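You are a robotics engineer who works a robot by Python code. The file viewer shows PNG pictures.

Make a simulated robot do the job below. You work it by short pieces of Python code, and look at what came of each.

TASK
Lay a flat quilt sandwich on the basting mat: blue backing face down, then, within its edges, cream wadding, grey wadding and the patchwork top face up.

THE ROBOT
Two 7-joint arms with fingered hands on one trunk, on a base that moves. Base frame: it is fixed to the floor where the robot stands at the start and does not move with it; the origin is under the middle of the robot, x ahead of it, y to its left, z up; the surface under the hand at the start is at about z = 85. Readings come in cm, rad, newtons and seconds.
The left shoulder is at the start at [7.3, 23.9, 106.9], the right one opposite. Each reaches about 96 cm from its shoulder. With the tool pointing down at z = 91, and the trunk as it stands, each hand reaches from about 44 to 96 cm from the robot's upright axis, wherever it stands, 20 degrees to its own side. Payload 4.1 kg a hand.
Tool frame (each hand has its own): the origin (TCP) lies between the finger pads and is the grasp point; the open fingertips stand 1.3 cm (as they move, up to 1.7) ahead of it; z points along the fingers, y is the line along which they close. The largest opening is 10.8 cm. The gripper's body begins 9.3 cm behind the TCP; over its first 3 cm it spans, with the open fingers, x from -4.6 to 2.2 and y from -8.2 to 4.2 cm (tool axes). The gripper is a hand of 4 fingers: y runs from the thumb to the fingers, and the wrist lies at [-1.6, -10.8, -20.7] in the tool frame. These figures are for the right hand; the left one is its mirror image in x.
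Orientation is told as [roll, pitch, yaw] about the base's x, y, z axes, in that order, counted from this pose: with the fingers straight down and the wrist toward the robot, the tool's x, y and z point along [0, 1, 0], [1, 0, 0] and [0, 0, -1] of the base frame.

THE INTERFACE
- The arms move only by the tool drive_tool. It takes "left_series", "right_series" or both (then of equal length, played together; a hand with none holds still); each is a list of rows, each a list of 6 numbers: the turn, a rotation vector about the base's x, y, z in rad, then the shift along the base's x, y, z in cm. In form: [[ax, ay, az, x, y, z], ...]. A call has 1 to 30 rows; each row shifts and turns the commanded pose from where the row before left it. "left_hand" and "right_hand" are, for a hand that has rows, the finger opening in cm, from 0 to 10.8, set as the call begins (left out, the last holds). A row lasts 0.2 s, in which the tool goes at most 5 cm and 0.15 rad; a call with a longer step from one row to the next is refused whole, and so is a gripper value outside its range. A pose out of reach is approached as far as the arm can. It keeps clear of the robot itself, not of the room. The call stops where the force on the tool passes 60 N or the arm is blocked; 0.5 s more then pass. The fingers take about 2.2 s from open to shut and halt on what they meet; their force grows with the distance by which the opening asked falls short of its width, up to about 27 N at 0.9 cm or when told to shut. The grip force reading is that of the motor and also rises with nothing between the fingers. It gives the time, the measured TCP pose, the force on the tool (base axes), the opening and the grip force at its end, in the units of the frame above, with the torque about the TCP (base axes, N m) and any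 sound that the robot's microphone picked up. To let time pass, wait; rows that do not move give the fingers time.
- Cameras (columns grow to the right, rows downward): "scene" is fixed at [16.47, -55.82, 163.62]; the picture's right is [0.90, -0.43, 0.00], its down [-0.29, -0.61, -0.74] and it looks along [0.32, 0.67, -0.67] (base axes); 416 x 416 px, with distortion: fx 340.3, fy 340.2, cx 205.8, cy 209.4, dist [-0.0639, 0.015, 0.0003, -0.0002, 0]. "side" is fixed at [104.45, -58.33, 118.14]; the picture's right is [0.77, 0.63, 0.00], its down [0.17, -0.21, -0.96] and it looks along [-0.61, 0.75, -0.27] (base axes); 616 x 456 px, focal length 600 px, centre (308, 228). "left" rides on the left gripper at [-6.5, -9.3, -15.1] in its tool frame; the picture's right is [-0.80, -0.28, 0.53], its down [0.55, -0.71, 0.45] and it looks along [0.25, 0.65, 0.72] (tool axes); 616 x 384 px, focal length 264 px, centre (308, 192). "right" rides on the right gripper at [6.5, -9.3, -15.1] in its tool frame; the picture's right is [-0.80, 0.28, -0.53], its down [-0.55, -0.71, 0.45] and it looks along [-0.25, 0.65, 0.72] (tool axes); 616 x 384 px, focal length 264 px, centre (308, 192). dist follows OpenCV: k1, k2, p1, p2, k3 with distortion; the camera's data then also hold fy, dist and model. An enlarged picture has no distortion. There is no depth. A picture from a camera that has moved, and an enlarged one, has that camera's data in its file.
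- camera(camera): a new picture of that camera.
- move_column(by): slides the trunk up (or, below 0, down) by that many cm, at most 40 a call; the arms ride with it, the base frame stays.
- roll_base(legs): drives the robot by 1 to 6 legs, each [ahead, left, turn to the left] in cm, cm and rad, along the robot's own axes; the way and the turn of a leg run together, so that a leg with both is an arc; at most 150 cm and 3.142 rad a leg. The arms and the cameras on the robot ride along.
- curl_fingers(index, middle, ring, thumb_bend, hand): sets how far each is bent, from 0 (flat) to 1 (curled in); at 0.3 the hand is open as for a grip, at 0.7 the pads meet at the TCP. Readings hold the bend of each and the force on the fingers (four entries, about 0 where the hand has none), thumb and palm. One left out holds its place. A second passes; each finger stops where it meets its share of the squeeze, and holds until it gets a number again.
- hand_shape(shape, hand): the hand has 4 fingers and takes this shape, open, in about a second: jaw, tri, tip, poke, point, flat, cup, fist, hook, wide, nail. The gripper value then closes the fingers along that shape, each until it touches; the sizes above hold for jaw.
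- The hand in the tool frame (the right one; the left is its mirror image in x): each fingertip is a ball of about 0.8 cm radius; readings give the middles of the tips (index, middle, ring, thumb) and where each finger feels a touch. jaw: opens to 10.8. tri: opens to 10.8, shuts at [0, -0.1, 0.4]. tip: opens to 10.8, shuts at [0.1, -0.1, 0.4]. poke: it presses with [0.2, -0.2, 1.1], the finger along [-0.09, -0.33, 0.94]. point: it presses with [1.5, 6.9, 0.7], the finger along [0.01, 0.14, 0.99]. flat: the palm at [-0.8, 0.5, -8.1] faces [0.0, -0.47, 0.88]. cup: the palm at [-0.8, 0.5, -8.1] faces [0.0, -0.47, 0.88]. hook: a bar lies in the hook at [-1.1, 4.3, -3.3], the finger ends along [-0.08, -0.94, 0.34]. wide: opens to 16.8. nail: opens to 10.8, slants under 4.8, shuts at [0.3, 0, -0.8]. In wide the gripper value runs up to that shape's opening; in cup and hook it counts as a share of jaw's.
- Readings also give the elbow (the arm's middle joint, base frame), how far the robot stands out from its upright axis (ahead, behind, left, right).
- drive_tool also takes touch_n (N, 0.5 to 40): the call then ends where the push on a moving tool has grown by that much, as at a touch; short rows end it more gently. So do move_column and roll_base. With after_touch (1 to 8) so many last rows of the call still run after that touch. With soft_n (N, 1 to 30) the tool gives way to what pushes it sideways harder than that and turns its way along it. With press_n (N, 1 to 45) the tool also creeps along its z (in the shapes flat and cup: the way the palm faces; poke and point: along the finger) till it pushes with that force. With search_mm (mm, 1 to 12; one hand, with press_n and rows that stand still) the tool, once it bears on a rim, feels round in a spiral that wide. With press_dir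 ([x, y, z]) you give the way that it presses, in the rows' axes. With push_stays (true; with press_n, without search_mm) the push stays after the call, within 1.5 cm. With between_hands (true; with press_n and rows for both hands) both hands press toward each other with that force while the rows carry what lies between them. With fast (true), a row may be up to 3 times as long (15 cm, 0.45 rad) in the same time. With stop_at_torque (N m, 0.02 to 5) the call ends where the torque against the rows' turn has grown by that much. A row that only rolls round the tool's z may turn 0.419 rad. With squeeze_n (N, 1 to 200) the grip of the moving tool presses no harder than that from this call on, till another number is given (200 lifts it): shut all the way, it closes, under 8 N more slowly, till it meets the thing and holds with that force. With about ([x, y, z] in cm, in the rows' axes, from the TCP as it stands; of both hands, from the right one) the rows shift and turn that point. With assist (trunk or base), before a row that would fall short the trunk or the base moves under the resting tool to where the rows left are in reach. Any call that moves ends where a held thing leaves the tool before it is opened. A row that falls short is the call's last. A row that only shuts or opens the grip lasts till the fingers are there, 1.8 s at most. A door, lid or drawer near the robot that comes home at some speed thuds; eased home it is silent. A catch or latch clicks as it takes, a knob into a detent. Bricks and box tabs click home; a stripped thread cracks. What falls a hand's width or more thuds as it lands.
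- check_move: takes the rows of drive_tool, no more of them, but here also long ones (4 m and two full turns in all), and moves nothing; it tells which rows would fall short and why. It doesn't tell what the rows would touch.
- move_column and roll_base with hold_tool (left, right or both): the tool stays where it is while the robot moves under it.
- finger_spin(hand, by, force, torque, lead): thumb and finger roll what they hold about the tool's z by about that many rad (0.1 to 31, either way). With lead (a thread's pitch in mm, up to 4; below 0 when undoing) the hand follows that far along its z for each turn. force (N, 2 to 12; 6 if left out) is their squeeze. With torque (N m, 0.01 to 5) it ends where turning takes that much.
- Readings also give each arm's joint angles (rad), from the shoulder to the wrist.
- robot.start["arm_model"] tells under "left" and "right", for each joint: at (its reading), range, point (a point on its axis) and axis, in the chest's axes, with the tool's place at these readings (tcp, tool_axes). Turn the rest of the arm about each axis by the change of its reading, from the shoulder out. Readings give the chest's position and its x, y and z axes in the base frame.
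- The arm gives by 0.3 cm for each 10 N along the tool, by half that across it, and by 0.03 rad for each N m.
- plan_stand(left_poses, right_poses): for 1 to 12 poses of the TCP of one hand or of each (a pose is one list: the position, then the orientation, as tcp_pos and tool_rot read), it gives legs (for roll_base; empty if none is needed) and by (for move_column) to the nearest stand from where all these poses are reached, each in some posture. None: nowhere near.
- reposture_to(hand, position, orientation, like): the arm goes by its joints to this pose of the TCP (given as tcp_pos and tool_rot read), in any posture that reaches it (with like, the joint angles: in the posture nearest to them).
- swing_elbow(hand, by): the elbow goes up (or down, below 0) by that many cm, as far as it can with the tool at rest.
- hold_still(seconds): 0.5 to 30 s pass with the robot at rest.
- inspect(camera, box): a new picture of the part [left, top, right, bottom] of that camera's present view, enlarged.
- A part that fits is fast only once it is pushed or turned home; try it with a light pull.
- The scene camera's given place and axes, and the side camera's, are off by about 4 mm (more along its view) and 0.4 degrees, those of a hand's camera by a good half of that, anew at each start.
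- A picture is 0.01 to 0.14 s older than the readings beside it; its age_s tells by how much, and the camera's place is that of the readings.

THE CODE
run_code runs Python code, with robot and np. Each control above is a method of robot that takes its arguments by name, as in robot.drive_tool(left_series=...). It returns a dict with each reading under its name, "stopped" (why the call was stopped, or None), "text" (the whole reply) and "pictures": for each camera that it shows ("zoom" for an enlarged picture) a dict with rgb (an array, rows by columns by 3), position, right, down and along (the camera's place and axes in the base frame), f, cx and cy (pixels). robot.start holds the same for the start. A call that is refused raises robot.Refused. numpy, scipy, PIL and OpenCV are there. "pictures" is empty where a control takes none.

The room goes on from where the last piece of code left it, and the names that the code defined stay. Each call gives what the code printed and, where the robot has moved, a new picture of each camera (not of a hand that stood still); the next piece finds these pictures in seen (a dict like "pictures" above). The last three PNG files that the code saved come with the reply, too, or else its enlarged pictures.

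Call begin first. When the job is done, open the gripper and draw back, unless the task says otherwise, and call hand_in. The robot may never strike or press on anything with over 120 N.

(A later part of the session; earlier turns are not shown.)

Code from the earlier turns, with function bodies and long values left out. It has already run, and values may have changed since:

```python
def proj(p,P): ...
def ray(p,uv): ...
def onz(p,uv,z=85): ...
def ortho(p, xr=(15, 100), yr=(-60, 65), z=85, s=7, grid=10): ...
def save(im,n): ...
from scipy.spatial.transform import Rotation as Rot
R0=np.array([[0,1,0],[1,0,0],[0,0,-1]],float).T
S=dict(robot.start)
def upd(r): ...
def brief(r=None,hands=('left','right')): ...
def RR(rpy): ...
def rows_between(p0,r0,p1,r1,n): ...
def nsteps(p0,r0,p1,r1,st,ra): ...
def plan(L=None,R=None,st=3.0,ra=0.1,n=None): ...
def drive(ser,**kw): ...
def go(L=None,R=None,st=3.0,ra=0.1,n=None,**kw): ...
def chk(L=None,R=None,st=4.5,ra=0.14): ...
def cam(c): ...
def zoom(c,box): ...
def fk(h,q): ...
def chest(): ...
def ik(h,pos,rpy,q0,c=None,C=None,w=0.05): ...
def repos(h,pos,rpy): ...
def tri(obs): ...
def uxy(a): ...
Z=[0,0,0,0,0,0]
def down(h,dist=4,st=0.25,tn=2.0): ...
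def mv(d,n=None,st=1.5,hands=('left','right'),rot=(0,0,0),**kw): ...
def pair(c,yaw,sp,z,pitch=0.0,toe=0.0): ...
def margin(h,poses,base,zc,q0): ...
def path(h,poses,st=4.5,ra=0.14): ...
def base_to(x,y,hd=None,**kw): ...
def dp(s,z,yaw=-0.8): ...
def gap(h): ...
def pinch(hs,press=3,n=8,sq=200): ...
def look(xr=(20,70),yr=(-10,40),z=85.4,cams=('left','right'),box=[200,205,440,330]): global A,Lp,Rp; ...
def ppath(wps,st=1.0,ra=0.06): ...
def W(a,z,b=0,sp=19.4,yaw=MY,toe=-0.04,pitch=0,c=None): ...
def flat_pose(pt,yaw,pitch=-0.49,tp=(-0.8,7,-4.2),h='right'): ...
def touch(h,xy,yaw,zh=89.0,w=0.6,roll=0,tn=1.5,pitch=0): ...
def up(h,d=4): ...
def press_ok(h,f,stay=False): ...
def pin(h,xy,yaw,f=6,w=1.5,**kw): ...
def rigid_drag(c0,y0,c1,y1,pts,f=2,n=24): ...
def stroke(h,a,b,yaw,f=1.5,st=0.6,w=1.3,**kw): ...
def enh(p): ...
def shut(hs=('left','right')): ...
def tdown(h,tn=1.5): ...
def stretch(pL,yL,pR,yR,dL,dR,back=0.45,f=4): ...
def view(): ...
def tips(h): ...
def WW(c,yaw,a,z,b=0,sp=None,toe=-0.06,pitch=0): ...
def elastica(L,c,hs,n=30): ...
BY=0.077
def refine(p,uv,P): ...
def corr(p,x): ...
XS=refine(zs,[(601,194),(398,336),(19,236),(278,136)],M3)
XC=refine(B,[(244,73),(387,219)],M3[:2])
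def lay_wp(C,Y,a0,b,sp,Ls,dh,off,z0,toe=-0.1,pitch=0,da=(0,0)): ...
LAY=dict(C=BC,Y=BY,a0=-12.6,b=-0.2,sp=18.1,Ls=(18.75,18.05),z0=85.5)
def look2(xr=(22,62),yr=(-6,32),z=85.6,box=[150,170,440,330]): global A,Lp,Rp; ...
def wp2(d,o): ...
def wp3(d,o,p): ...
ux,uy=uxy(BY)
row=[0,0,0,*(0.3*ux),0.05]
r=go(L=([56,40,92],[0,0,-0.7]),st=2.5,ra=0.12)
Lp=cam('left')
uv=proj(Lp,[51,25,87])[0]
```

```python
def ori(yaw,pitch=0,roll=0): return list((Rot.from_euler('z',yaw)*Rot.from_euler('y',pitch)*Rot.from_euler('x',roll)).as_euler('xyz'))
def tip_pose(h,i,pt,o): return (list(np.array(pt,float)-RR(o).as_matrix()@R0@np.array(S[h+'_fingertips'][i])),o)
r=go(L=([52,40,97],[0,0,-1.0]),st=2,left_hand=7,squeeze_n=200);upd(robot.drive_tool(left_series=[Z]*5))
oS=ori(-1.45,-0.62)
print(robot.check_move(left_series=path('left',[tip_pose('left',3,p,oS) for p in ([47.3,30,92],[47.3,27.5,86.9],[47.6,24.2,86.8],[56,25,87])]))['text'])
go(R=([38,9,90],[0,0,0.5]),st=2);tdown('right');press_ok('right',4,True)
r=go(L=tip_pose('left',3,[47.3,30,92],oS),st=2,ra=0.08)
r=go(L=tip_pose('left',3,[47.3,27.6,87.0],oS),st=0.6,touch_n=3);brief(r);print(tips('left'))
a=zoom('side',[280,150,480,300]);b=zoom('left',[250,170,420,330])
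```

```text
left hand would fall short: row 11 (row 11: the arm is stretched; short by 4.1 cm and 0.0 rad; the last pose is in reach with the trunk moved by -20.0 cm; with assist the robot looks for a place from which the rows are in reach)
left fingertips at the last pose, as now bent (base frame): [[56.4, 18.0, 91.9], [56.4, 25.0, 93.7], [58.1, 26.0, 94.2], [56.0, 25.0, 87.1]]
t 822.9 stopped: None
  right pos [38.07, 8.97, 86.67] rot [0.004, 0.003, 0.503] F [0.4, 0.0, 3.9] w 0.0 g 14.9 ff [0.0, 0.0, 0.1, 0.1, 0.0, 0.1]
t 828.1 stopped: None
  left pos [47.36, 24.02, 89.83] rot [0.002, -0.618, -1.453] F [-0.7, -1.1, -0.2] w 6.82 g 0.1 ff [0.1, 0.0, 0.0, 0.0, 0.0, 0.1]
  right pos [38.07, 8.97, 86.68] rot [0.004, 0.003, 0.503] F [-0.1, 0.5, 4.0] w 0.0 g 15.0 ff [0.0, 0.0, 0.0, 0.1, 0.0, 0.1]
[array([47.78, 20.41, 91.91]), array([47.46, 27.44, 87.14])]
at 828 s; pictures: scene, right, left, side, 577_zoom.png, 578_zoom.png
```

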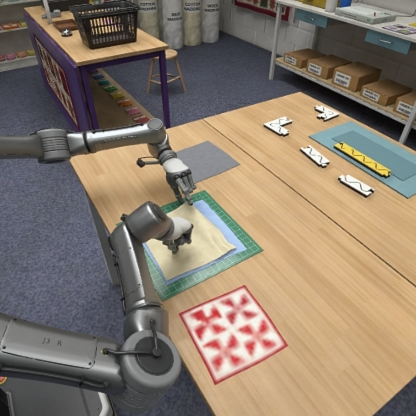

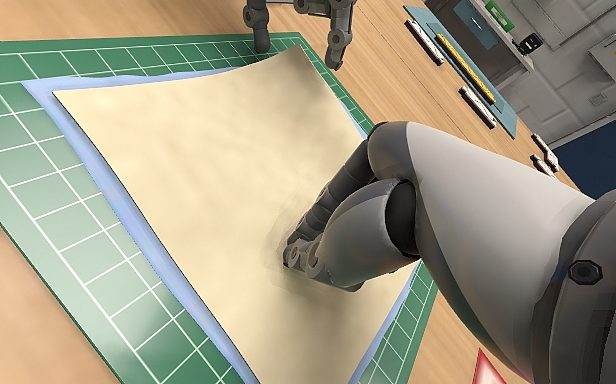

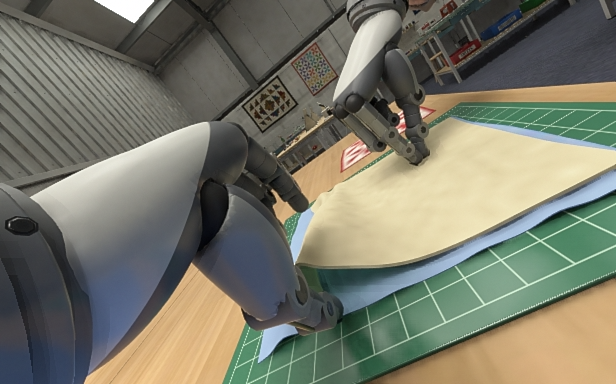

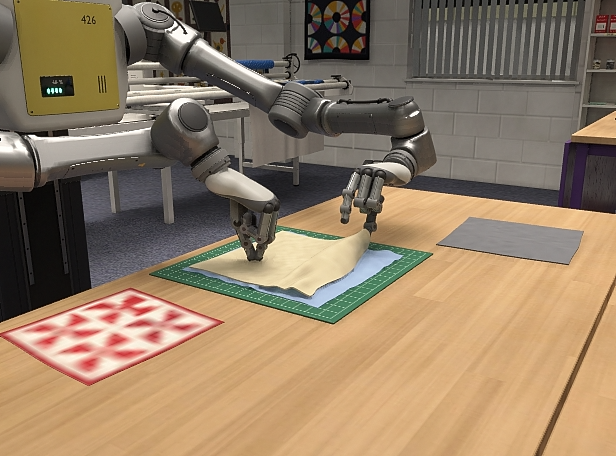

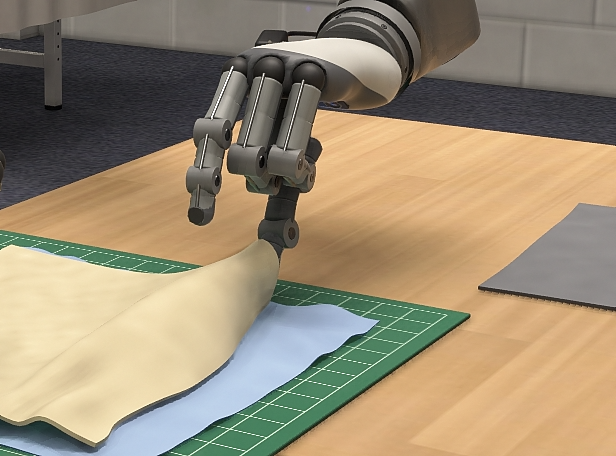

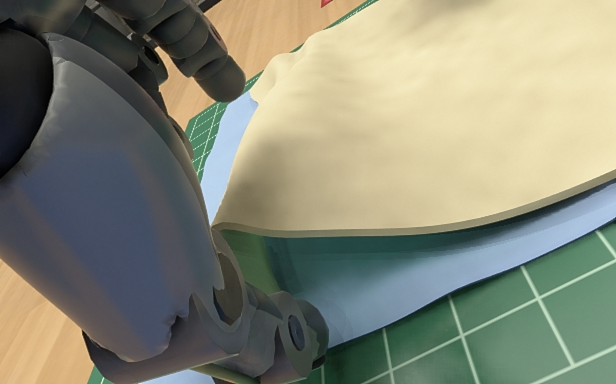

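```python
ps=[tip_pose('left',3,[47.7,24.0,86.95],oS),tip_pose('left',3,[51,24.0,87.1],ori(-1.25,-0.62)),tip_pose('left',3,[53.5,24.3,87.2],ori(-1.1,-0.62))]
print(robot.check_move(left_series=path('left',ps+[tip_pose('left',3,[57,26,87.2],ori(-1.0,-0.62))]))['text'])
r=drive({'left_series':path('left',ps,st=0.35)});brief(r);print(tips('left'))
a=zoom('side',[280,150,480,300]);b=zoom('left',[250,170,420,330])
```

```text
every row is in reach
left fingertips at the last pose, as now bent (base frame): [[60.4, 19.8, 91.9], [57.4, 26.1, 93.8], [58.4, 27.8, 94.3], [57.0, 25.9, 87.1]]
t 835.4 stopped: None
  left pos [54.5, 21.05, 89.82] rot [-0.006, -0.618, -1.096] F [0.0, -0.3, -0.5] w 6.82 g 0.0 ff [0.0, 0.1, 0.1, 0.0, 0.0, 0.0]
  right pos [38.07, 8.96, 86.67] rot [0.004, 0.003, 0.503] F [0.4, -0.5, 4.0] w 0.0 g 15.1 ff [0.0, 0.1, 0.1, 0.0, 0.1, 0.0]
[array([56.15, 17.81, 91.9 ]), array([53.4 , 24.29, 87.13])]
at 835 s; pictures: scene, left, side, 583_zoom.png, 584_zoom.png
```

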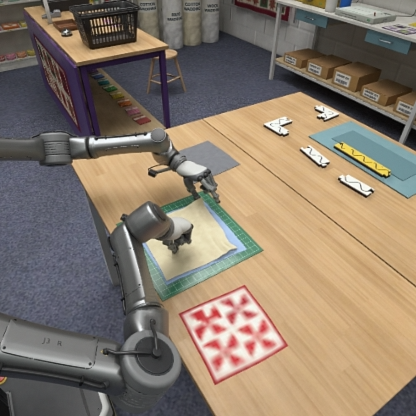

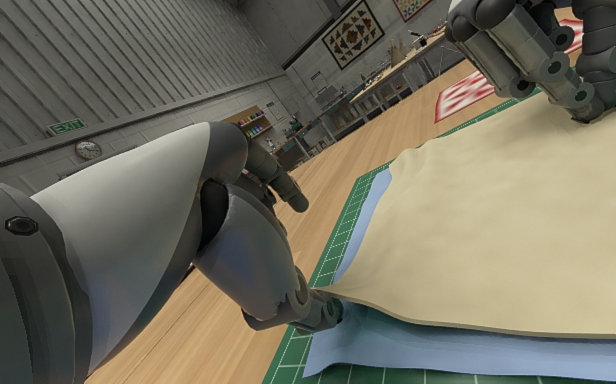

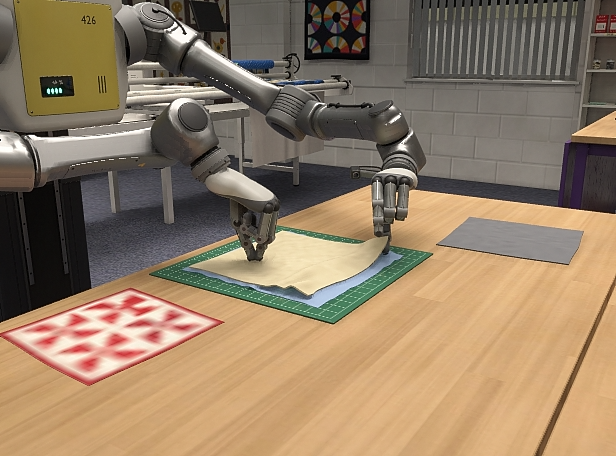

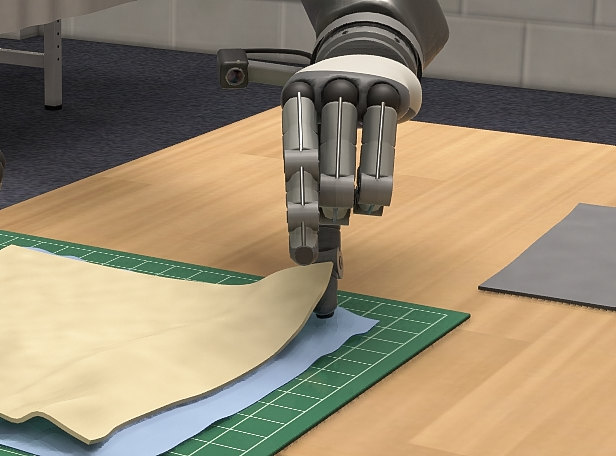

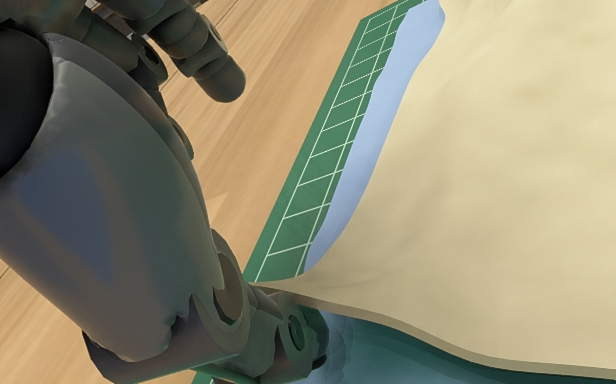

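```python
r=drive({'left_series':path('left',[tip_pose('left',3,[57,26.2,87.2],ori(-1.0,-0.62)),tip_pose('left',3,[56.5,29,92],ori(-0.9,-0.5))],st=0.5)});brief(r)
up('right',5)
go(L=([48,30,99],[0,0,-0.3]),st=2.5,ra=0.12,left_hand=0,squeeze_n=15)
view()
```

```text
t 839.9 stopped: None
  left pos [58.43, 25.88, 94.25] rot [0.001, -0.501, -0.898] F [-0.7, -0.5, 0.0] w 6.82 g 0.1 ff [0.0, 0.0, 0.0, 0.0, 0.0, 0.0]
  right pos [38.07, 8.97, 86.68] rot [0.004, 0.003, 0.503] F [0.0, -1.9, 4.1] w 0.0 g 15.1 ff [0.1, 0.0, 0.1, 0.0, 0.0, 0.1]
at 846 s; pictures: scene, right, left, side, o.png, a.png
```

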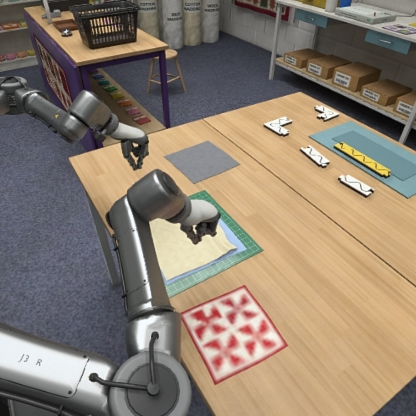

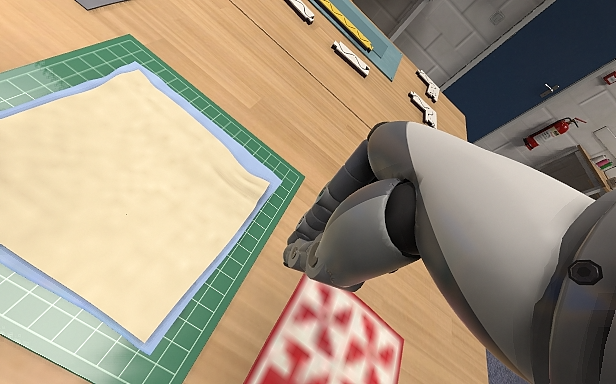

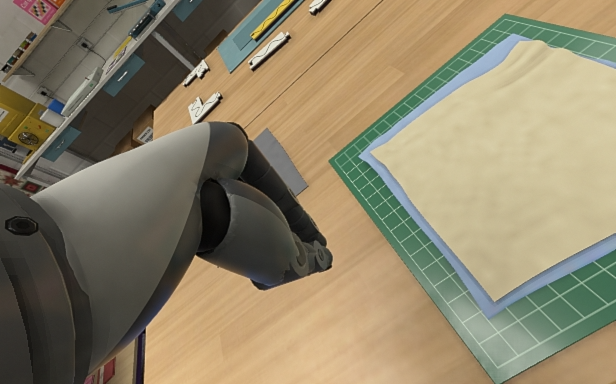

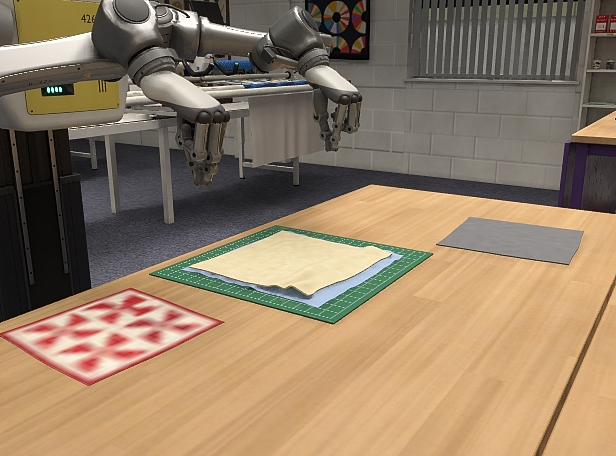

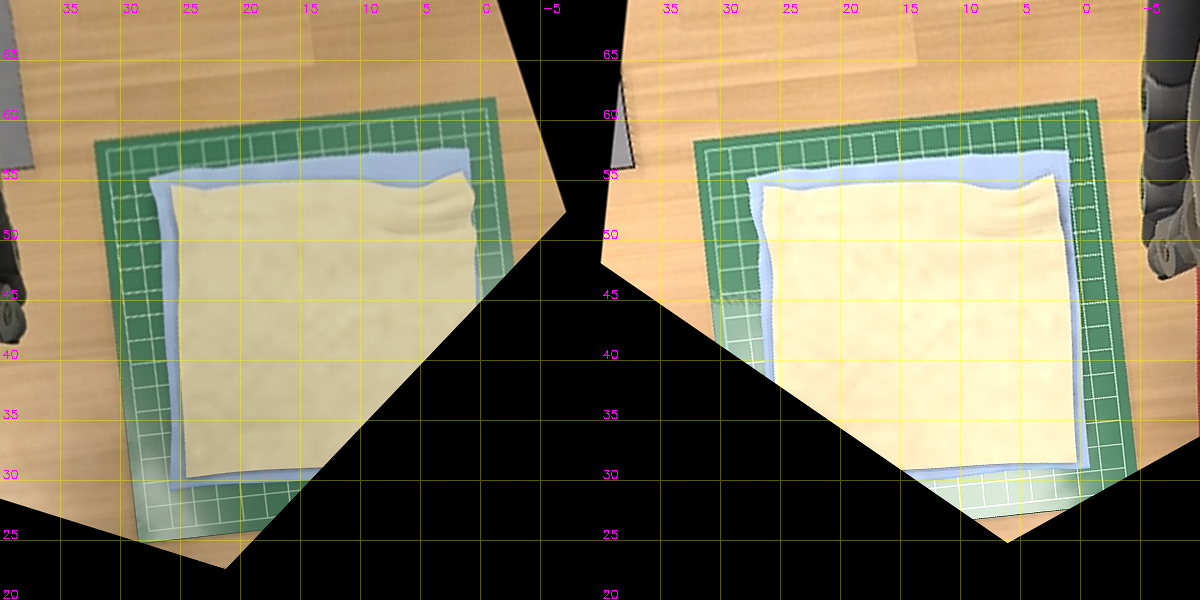

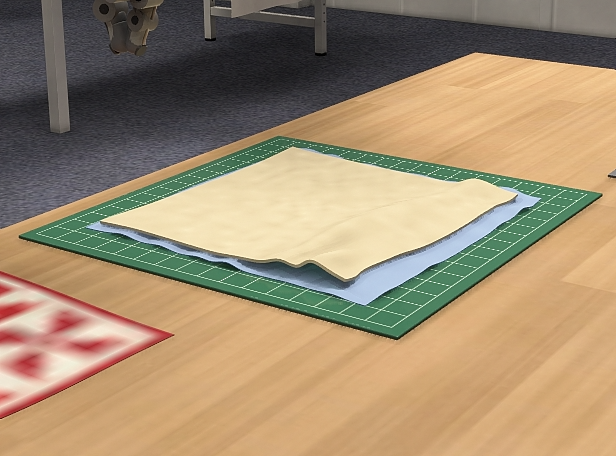

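```python
go(L=([52,10,98],[0,0,-0.8]),R=([35,0,98],[0,0,0.4]),st=2.5,ra=0.12)
stretch([53.6,4.3],-0.8,[35.5,3.2],0.4,1.8,0.0,back=0.15,f=3)
view()
```

```text
t 864.7 stopped: None
  left pos [55.59, 4.62, 86.85] rot [0.001, 0.0, -0.798] F [-0.4, -0.1, 2.7] w 0.01 g 15.2 ff [0.1, 0.1, 0.0, 0.0, 0.0, 0.0]
  right pos [35.7, 3.17, 86.87] rot [-0.003, -0.004, 0.401] F [1.1, -0.7, 2.1] w 0.0 g 15.2 ff [0.1, 0.1, 0.1, 0.1, 0.0, 0.0]
t 866.4 stopped: None
  left pos [55.47, 4.61, 86.73] rot [0.001, 0.0, -0.798] F [0.0, 0.7, 3.1] w 0.01 g 14.9 ff [0.1, 0.0, 0.0, 0.0, 0.0, 0.1]
  right pos [35.83, 3.05, 86.78] rot [-0.001, -0.002, 0.401] F [-0.2, -0.7, 2.6] w 0.0 g 15.0 ff [0.1, 0.1, 0.0, 0.0, 0.0, 0.0]
at 875 s; pictures: scene, right, side, o.png, a.png
```

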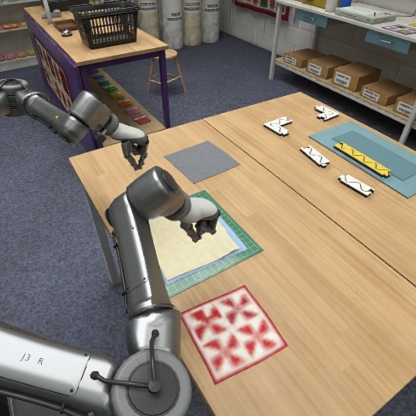

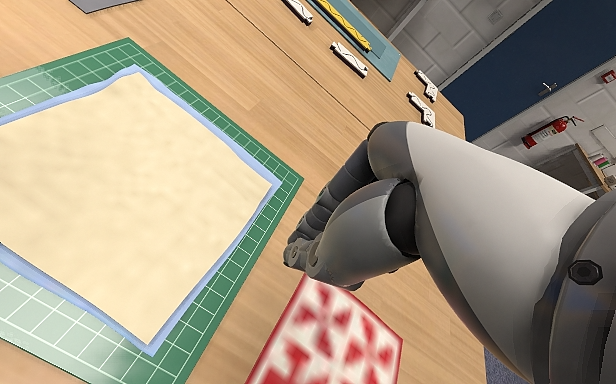

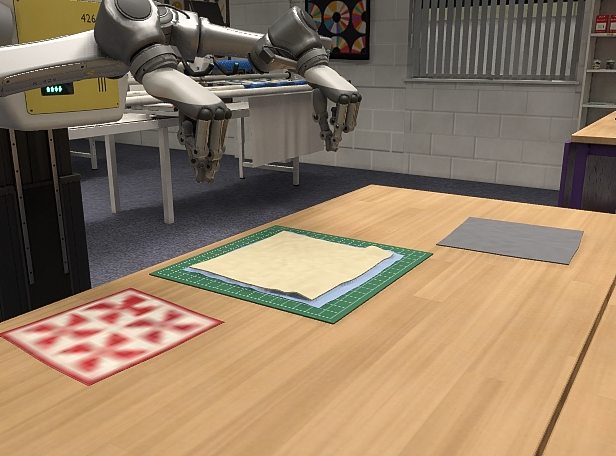

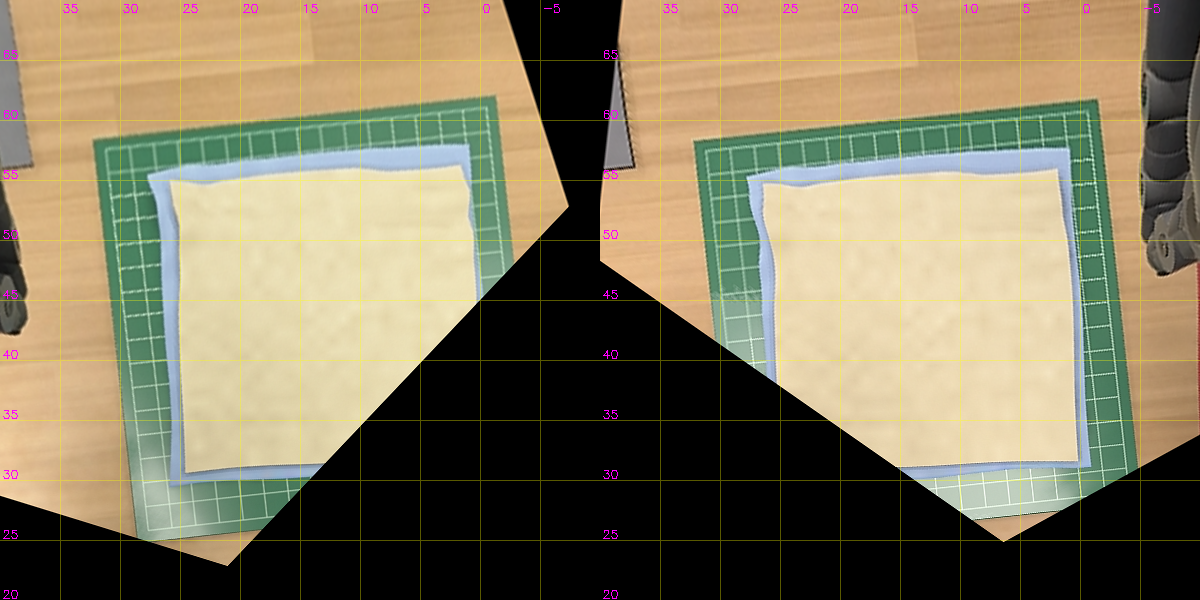

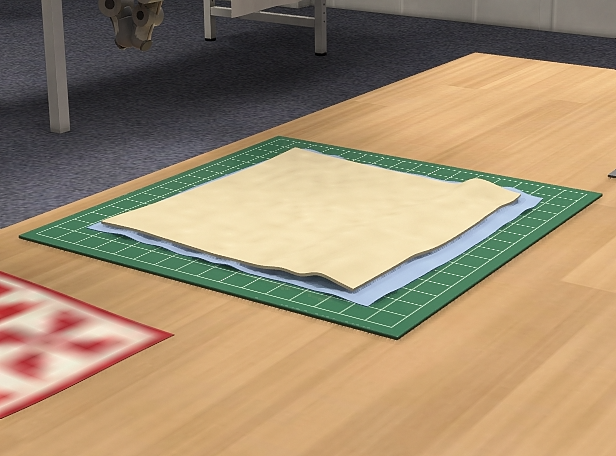

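```python
go(L=([34,28,98],[0,0,-0.3]),R=([48,5,98],[0,0,0.8]),st=2.5,ra=0.12)
chk(R=([54.5,24,87],[0,0,0.9]))
go(R=([52,21,96],[0,0,0.9]),st=2.5,ra=0.12)
stretch([34.5,22.8],-0.3,[53.5,24.0],0.9,0.1,0.9,back=0.15,f=3)
view()
```

```text
every row is in reach
right fingertips at the last pose, as now bent (base frame): [[54.6, 24.4, 86.8], [55.2, 23.2, 93.5], [56.5, 21.9, 94.3], [54.2, 23.5, 86.9]]
t 892.8 stopped: None
  left pos [34.51, 22.87, 86.81] rot [-0.004, -0.003, -0.302] F [1.6, -1.1, 2.3] w 0.01 g 15.4 ff [0.0, 0.0, 0.1, 0.1, 0.0, 0.0]
  right pos [54.49, 24.1, 86.83] rot [0.003, -0.001, 0.901] F [-2.5, 0.1, 3.2] w 0.0 g 15.1 ff [0.1, 0.0, 0.0, 0.0, 0.0, 0.1]
t 894.5 stopped: None
  left pos [34.6, 22.96, 86.89] rot [-0.004, -0.002, -0.302] F [-0.2, 0.0, 3.6] w 0.01 g 14.8 ff [0.0, 0.0, 0.0, 0.1, 0.0, 0.1]
  right pos [54.41, 24.12, 86.83] rot [0.001, -0.001, 0.903] F [0.5, 0.0, 3.9] w 0.0 g 14.9 ff [0.0, 0.0, 0.1, 0.0, 0.1, 0.0]
at 902 s; pictures: scene, left, side, o.png, a.png
```

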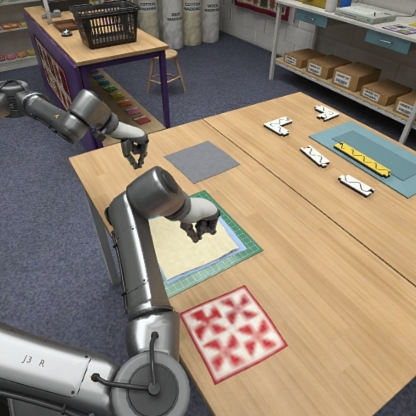

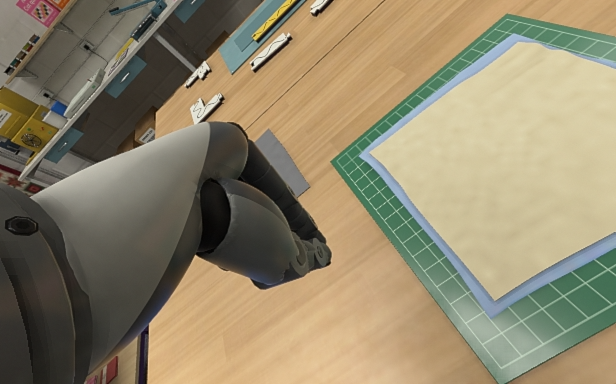

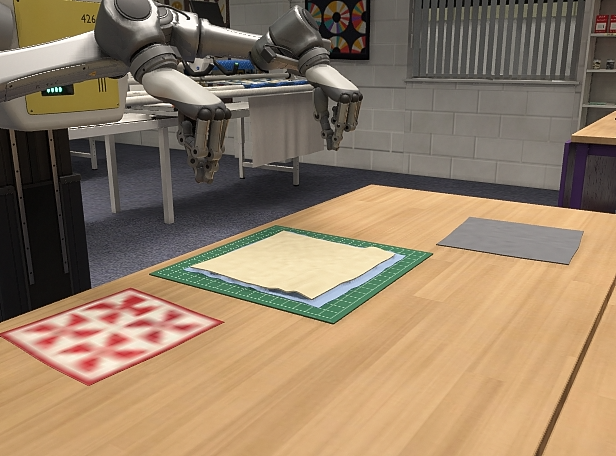

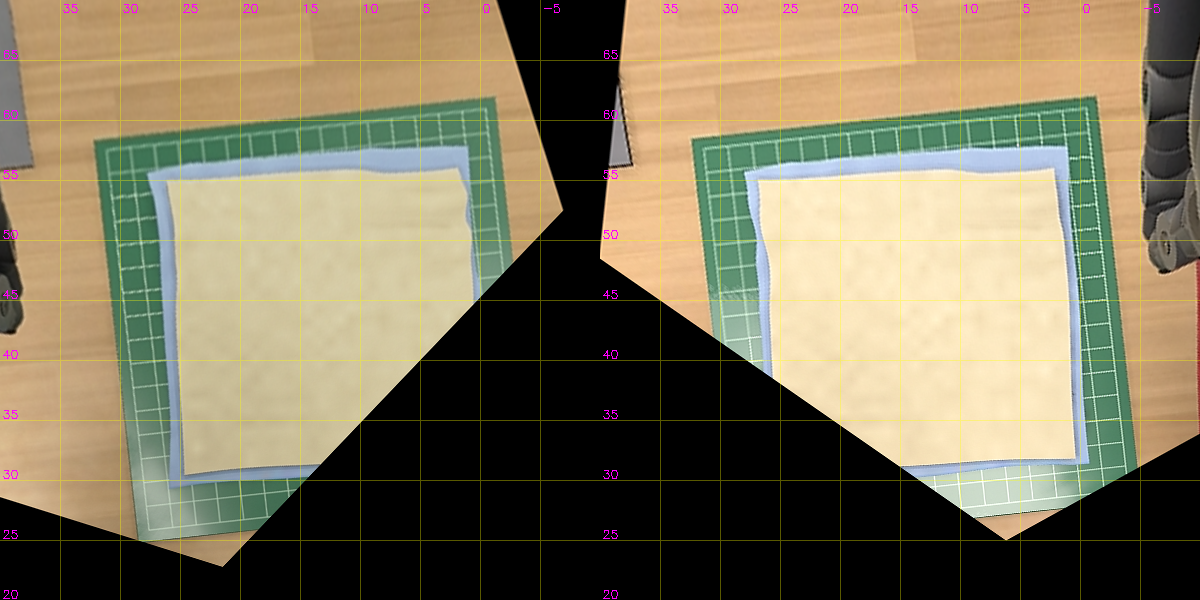

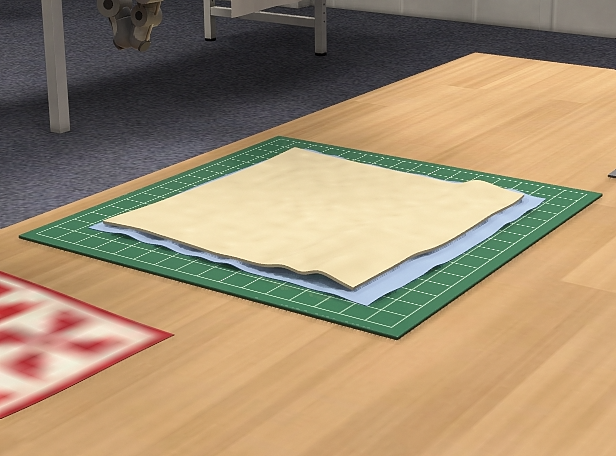

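```python
r=go(L=([42,29,106],[0,0,0.1]),R=([45,0,106],[0,0,0.1]),st=2.5,ra=0.12)
base_to(-24,40,0.16)
base_to(-9,41)
r=go(L=([58,64,103],[0,0,0.16]),R=([62,36,103],[0,0,0.16]),st=2.5,ra=0.12,left_hand=4.7,right_hand=4.7,squeeze_n=200);brief(r)
look(xr=(45,85),yr=(30,70),z=85.3,box=[420,190,600,290])
```

```text
[-24.08, 39.77, 0.155] None
[-8.57, 41.15, 0.155] None
t 910.6 stopped: None
  left pos [58.11, 64.05, 102.78] rot [0.006, 0.0, 0.162] F [0.0, 0.5, -0.5] w 4.5 g 0.1 ff [0.1, 0.1, 0.0, 0.1, 0.0, 0.1]
  right pos [62.04, 35.9, 103.0] rot [0.003, 0.0, 0.162] F [-1.7, 0.7, -0.3] w 4.65 g 0.0 ff [0.0, 0.1, 0.0, 0.1, 0.0, 0.1]
at 911 s; pictures: scene, right, left, side, o.png, a.png
```

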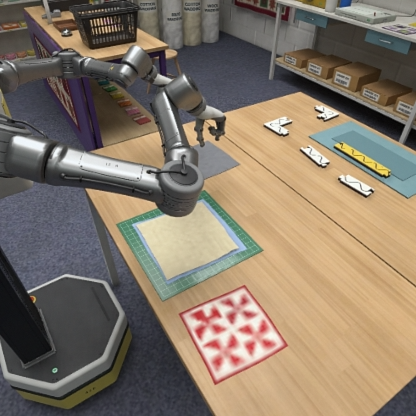

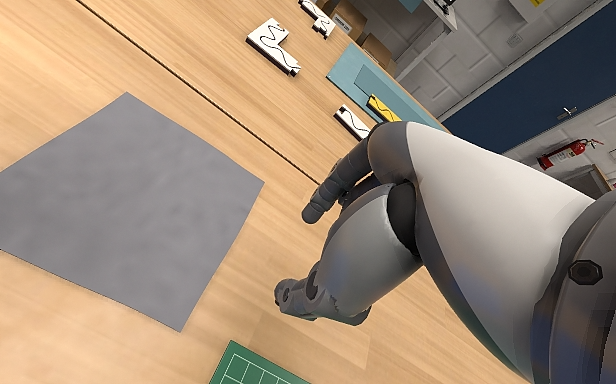

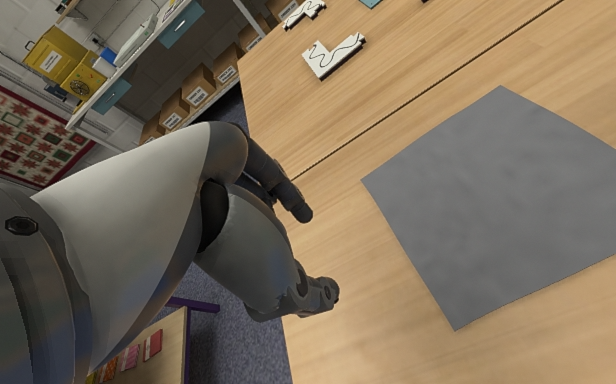

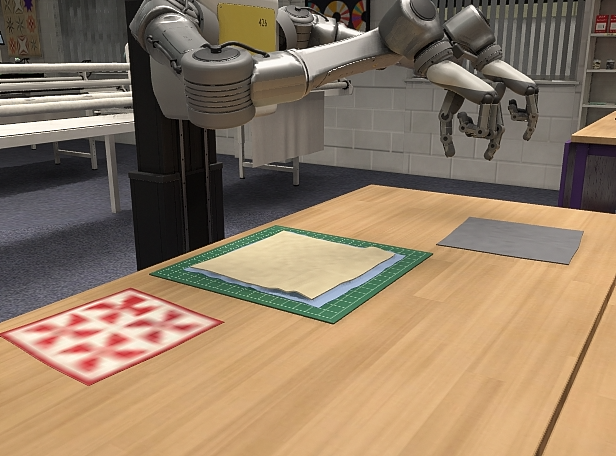

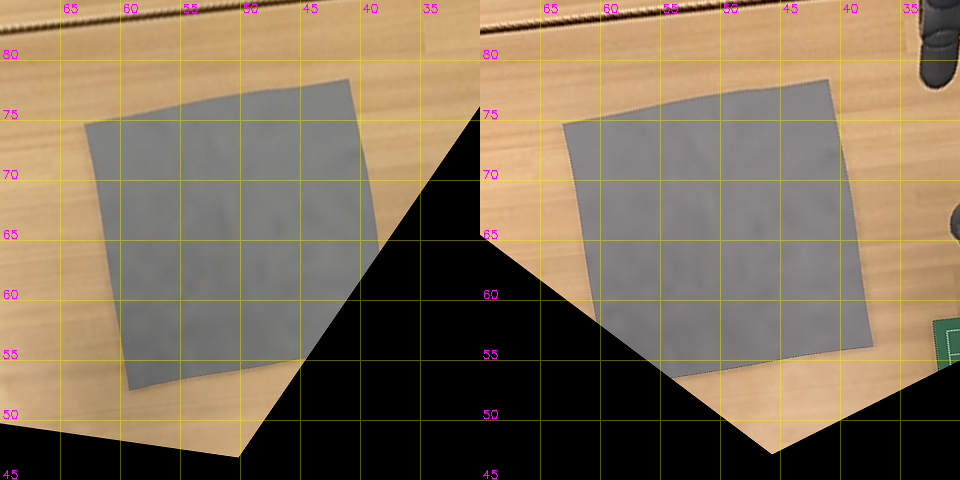

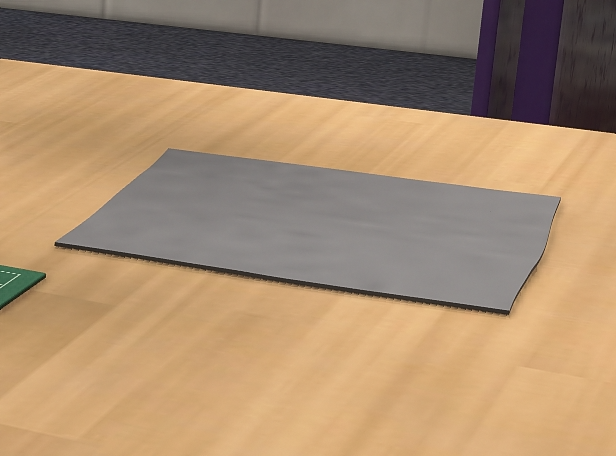

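```python
GC=np.array([65.42,50.15]);GY=0.166;SP=17.0;TOE=-0.18
print(robot.check_move(**ppath([WW(GC,GY,7.45,86.5,toe=TOE)],st=4.5))['text'])
r=drive(ppath([WW(GC,GY,7.45,90,toe=TOE)],st=2),left_hand=4.7,right_hand=4.7)
r=drive(ppath([WW(GC,GY,7.45,88,toe=TOE)],st=0.5));brief(r)
tdown('left');r=tdown('right');brief(r);print(tips('left'),tips('right'))
G0={h:np.array(S[h+'_tcp_pos']) for h in('left','right')}
pinch(('left','right'),press=4,sq=15,n=10)
r=mv([-0.5,0,5],st=0.7);brief(r);print(gap('left'),gap('right'))
a=zoom('side',[450,170,600,280])
```

```text
every row is in reach
left fingertips at the last pose, as now bent (base frame): [[74.4, 59.6, 86.3], [70.9, 60.6, 91.9], [70.6, 62.4, 92.8], [68.1, 60.0, 86.5]]
right fingertips at the last pose, as now bent (base frame): [[77.0, 44.1, 86.1], [74.0, 42.1, 91.6], [74.4, 40.3, 92.5], [71.2, 41.7, 86.2]]
t 915.1 stopped: None
  left pos [71.39, 59.86, 87.94] rot [0.0, -0.001, -0.02] F [0.0, 0.0, -0.1] w 4.5 g 0.0 ff [0.0, 0.0, 0.0, 0.0, 0.1, 0.0]
  right pos [74.43, 42.89, 87.97] rot [0.001, 0.0, 0.35] F [0.3, -0.5, 0.6] w 4.68 g 0.0 ff [0.1, 0.0, 0.0, 0.1, 0.1, 0.0]
t 919.3 stopped: stopped in row 8 (right hand): the force on the tool changed by as much as was asked; the commanded pose now lies on the row's line, as far along as the tool got
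  left pos [71.36, 59.84, 86.49] rot [0.0, -0.003, -0.02] F [-0.3, 0.0, 1.0] w 4.55 g 0.0 ff [0.0, 0.0, 0.0, 0.1, 0.0, 0.0]
  right pos [74.29, 42.97, 86.53] rot [0.001, 0.0, 0.35] F [0.0, 1.5, 1.5] w 4.66 g 0.1 ff [0.0, 0.1, 0.0, 0.0, 0.1, 0.1]
[array([74.43, 59.76, 86.03]), array([68.15, 60.2 , 86.11])] [array([77.23, 44.12, 86.22]), array([71.37, 41.62, 86.29])]
t 920.2 stopped: None
  left pos [71.34, 59.83, 86.45] rot [0.001, -0.004, -0.019] F [-1.0, -0.7, 4.2] w 4.55 g 0.1 ff [0.1, 0.0, 0.0, 0.0, 0.0, 0.0]
  right pos [74.26, 42.94, 86.49] rot [0.001, -0.002, 0.35] F [-0.6, 0.1, 4.0] w 4.66 g 0.1 ff [0.0, 0.0, 0.0, 0.0, 0.1, 0.1]
t 922.7 stopped: None
  left pos [71.37, 59.8, 86.63] rot [-0.001, -0.004, -0.019] F [0.1, 0.0, 5.1] w 0.02 g 14.7 ff [0.0, 0.0, 0.0, 0.0, 0.0, 0.1]
  right pos [74.37, 42.89, 86.65] rot [0.003, -0.002, 0.35] F [0.0, 1.4, 5.3] w 0.01 g 15.4 ff [0.0, 0.0, 0.0, 0.1, 0.0, 0.1]
left gap 1.72 [-0.25, 0.52, 0.46] [-0.02, -1.18, 0.42]
right gap 1.79 [0.07, 0.73, 0.48] [0.09, -1.05, 0.33]
t 924.8 stopped: None
  left pos [70.91, 59.66, 91.23] rot [0.0, -0.004, -0.017] F [0.3, -0.8, 0.8] w 0.02 g 15.4 ff [0.1, 0.1, 0.0, 0.0, 0.1, 0.0]
  right pos [73.79, 42.78, 91.46] rot [0.001, 0.0, 0.35] F [-0.3, 1.2, 0.0] w 0.01 g 15.0 ff [0.0, 0.0, 0.0, 0.0, 0.0, 0.0]
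1.71 1.79
at 925 s; pictures: scene, right, left, side, 638_zoom.png
```

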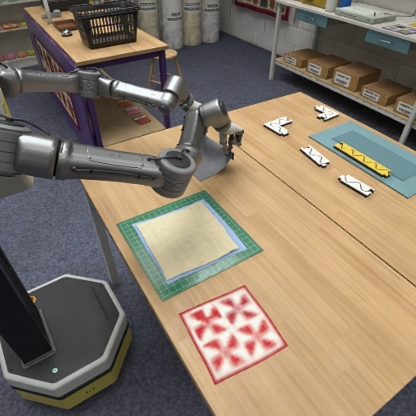

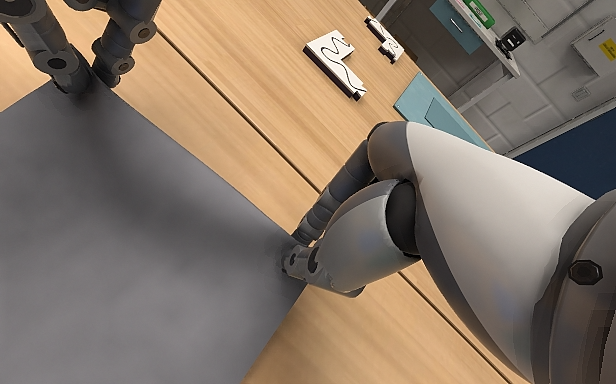

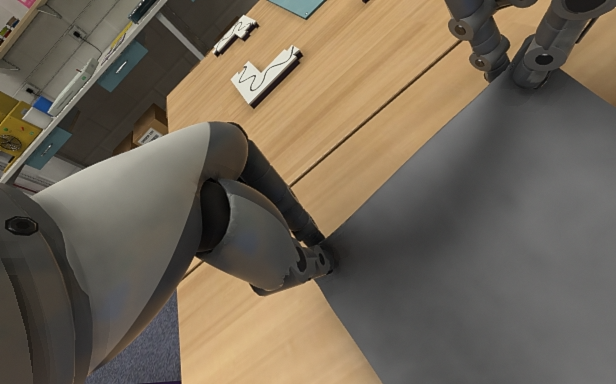

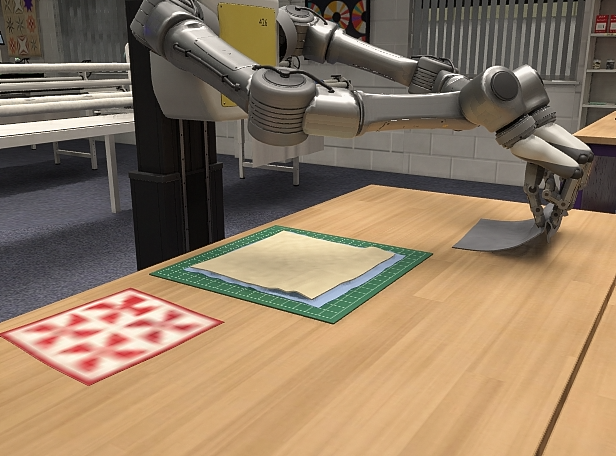

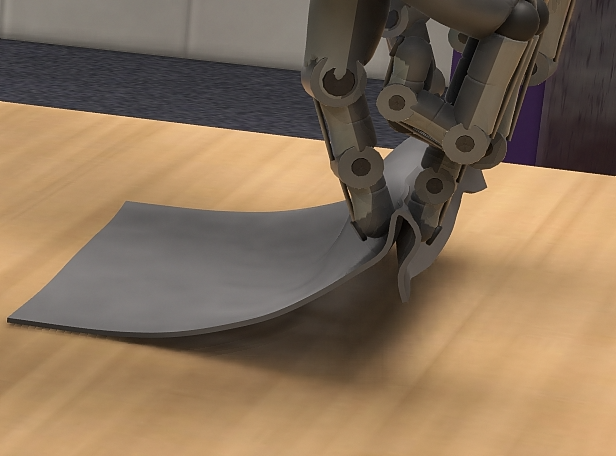

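```python
ok=True
for a_,z_ in((5,96),(0.5,101.5),(-4,108),(-5,111)):
    r=drive(ppath([WW(GC,GY,a_,z_,toe=TOE)],st=0.9));print(gap('left'),gap('right'),r['left_contact_force'],r['right_contact_force'])
    if min(gap('left'),gap('right'))<1.5 or r['stopped']: ok=False;break
if ok:
    base_to(-23,39)
    base_to(-24,8,0.06)
    SC=np.array([43.25,13.35]);SY=0.06
    r=drive(ppath([WW(SC,SY,-10.5,108,toe=TOE)],st=1.0));r=drive(ppath([WW(SC,SY,-11,105,toe=TOE)],st=0.5));upd(robot.hold_still(seconds=2));brief();print(gap('left'),gap('right'))
    A=zoom('side',[160,200,320,320]);Lp=cam('left');Rp=cam('right');B=zoom('scene',[105,190,215,300])
    save(np.hstack([ortho(p,(22,62),(-6,32),z=85.8,s=16,grid=5) for p in (Lp,Rp)]),'o.png');save(A['rgb'],'a.png');save(B['rgb'],'b.png')
```

```text
1.78 1.79 [0.8, -0.1, -1.4] [-0.2, -0.7, 0.4]
1.78 1.79 [0.9, -1.0, -0.3] [0.0, 0.0, -0.2]
1.78 1.79 [0.3, -0.1, 0.2] [-0.2, -0.1, -0.1]
1.72 1.79 [0.0, -0.3, 0.1] [0.4, 0.4, 0.0]
[-22.78, 39.21, 0.154] None
[-24.77, 8.21, 0.051] None
t 946.3 stopped: None
  left pos [31.84, 21.22, 105.18] rot [0.003, 0.007, -0.123] F [0.3, -1.1, 0.6] w 0.02 g 15.2 ff [0.0, 0.0, 0.0, 0.0, 0.0, 0.0]
  right pos [32.66, 4.35, 104.99] rot [0.003, -0.002, 0.239] F [-0.7, -0.4, 0.3] w 0.01 g 14.6 ff [0.0, 0.0, 0.0, 0.0, 0.0, 0.0]
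1.7 1.79
at 946 s; pictures: scene, right, left, side, o.png, a.png, b.png
```

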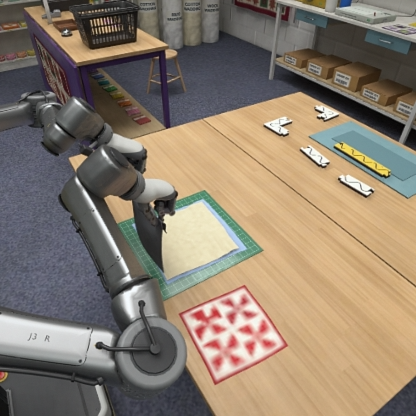

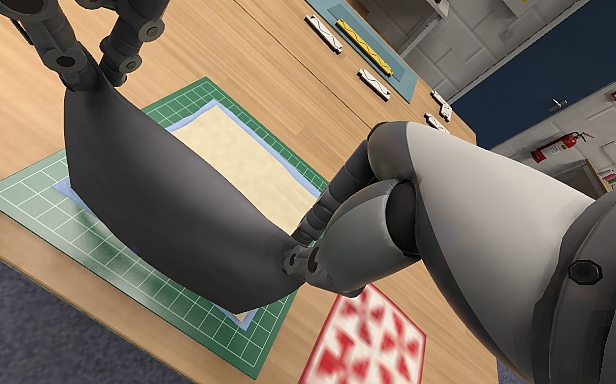

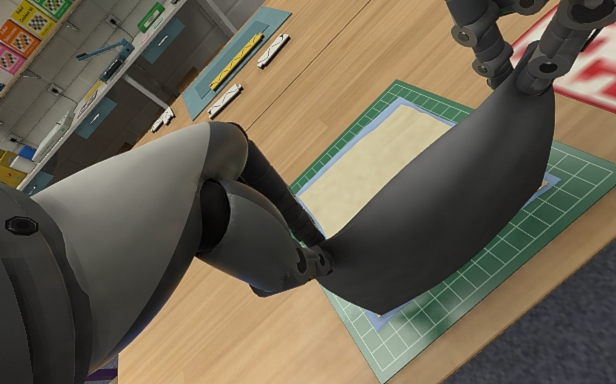

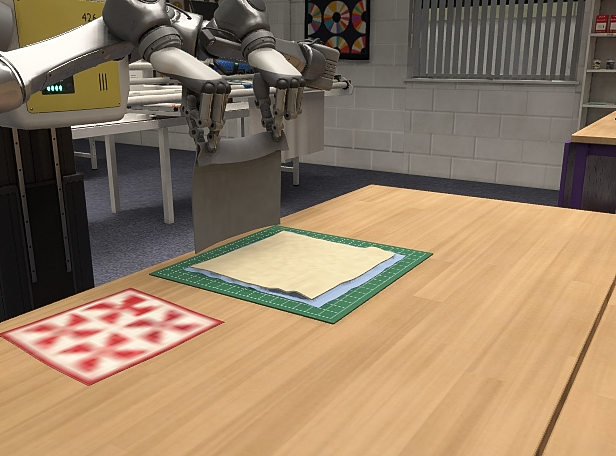

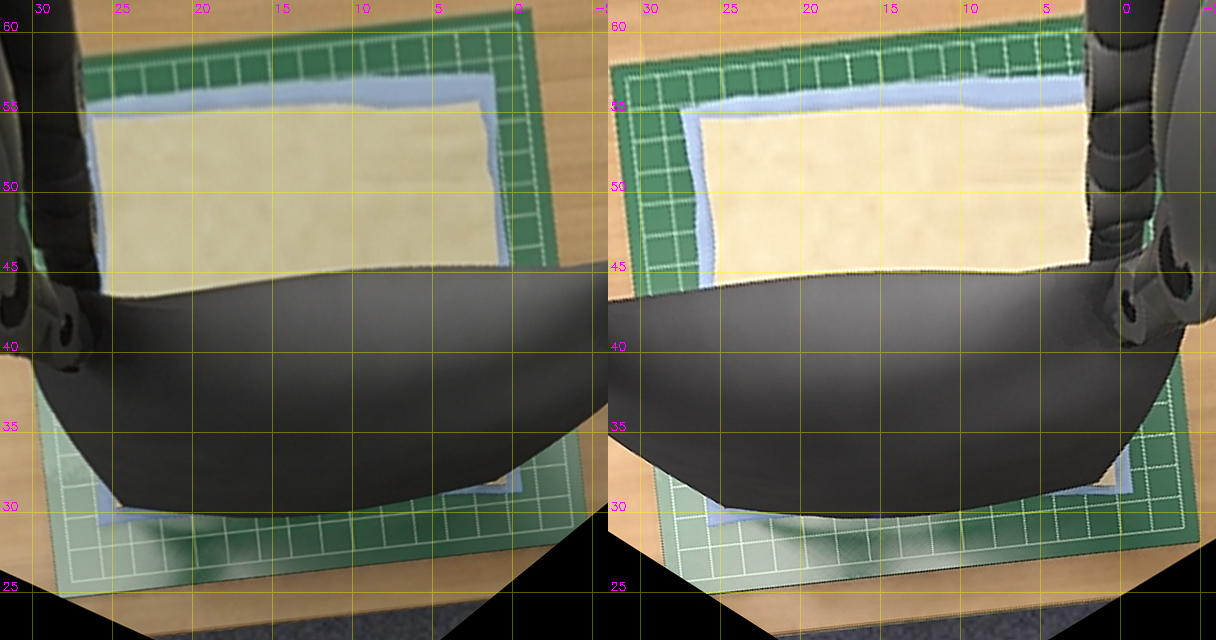

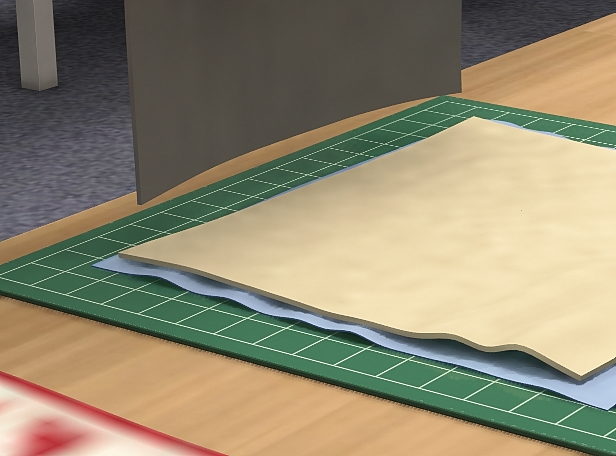

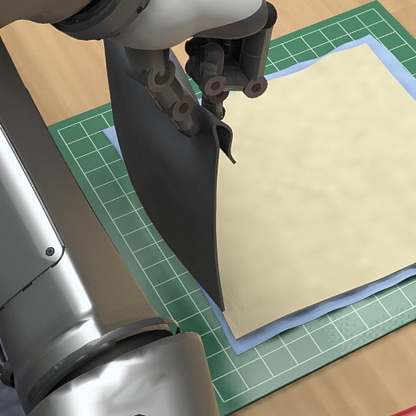

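```python
A2,B2=corr(A,XS),corr(B,XC)
print(tri([(A2,(140,204)),(B2,(223,310)),(Rp,(236,314))]),tri([(A2,(461,91)),(Lp,(381,315)),(Rp,(71,187))]))
ux,uy=uxy(SY);print(SC-11.2*ux-11.15*uy,SC-11.2*ux+11.15*uy,SC-11.2*ux)
```

```text
(array([31.29,  1.87, 87.6 ]), [3.0683411586907003, 3.1277385732101743, 1.8345764017325694]) (array([30.  , 23.98, 87.45]), [3.554552810514839, 0.6656426801008698, 0.9660522127272727])
[32.74  1.55] [31.4  23.81] [32.07 12.68]
at 946 s; pictures: none, as the robot has not moved
```

```python
LAY=dict(C=SC,Y=SY,a0=-11.2,b=-0.3,sp=17.0,Ls=(17.65,17.45),z0=85.8,toe=TOE)
def wp(d,o,p=0): return lay_wp(**LAY,dh=d,off=o,pitch=p)
r=drive(ppath([wp(-1.5,2.1)],st=0.3));upd(robot.hold_still(seconds=1.5))
r=drive(ppath([wp(0.1,2.1)],st=0.25));upd(robot.hold_still(seconds=0.5))
r=drive(ppath([wp(0.55,3.9,0.06),wp(1.5,6.0,0.13),wp(3.07,8.3,0.2),wp(5.05,10.4,0.25)],st=0.5));brief(r);print(gap('left'),gap('right'))
look2(z=85.9)
```

```text
t 957.0 stopped: None
  left pos [42.07, 21.45, 98.42] rot [-0.001, 0.249, -0.122] F [0.3, -0.7, -0.6] w 0.02 g 15.3 ff [0.0, 0.0, 0.1, 0.0, 0.0, 0.1]
  right pos [42.79, 4.57, 98.2] rot [-0.002, 0.251, 0.242] F [-0.2, 0.3, -0.8] w 0.01 g 15.3 ff [0.0, 0.0, 0.1, 0.0, 0.1, 0.1]
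1.7 1.57
at 957 s; pictures: scene, right, left, side, o.png, a.png
```

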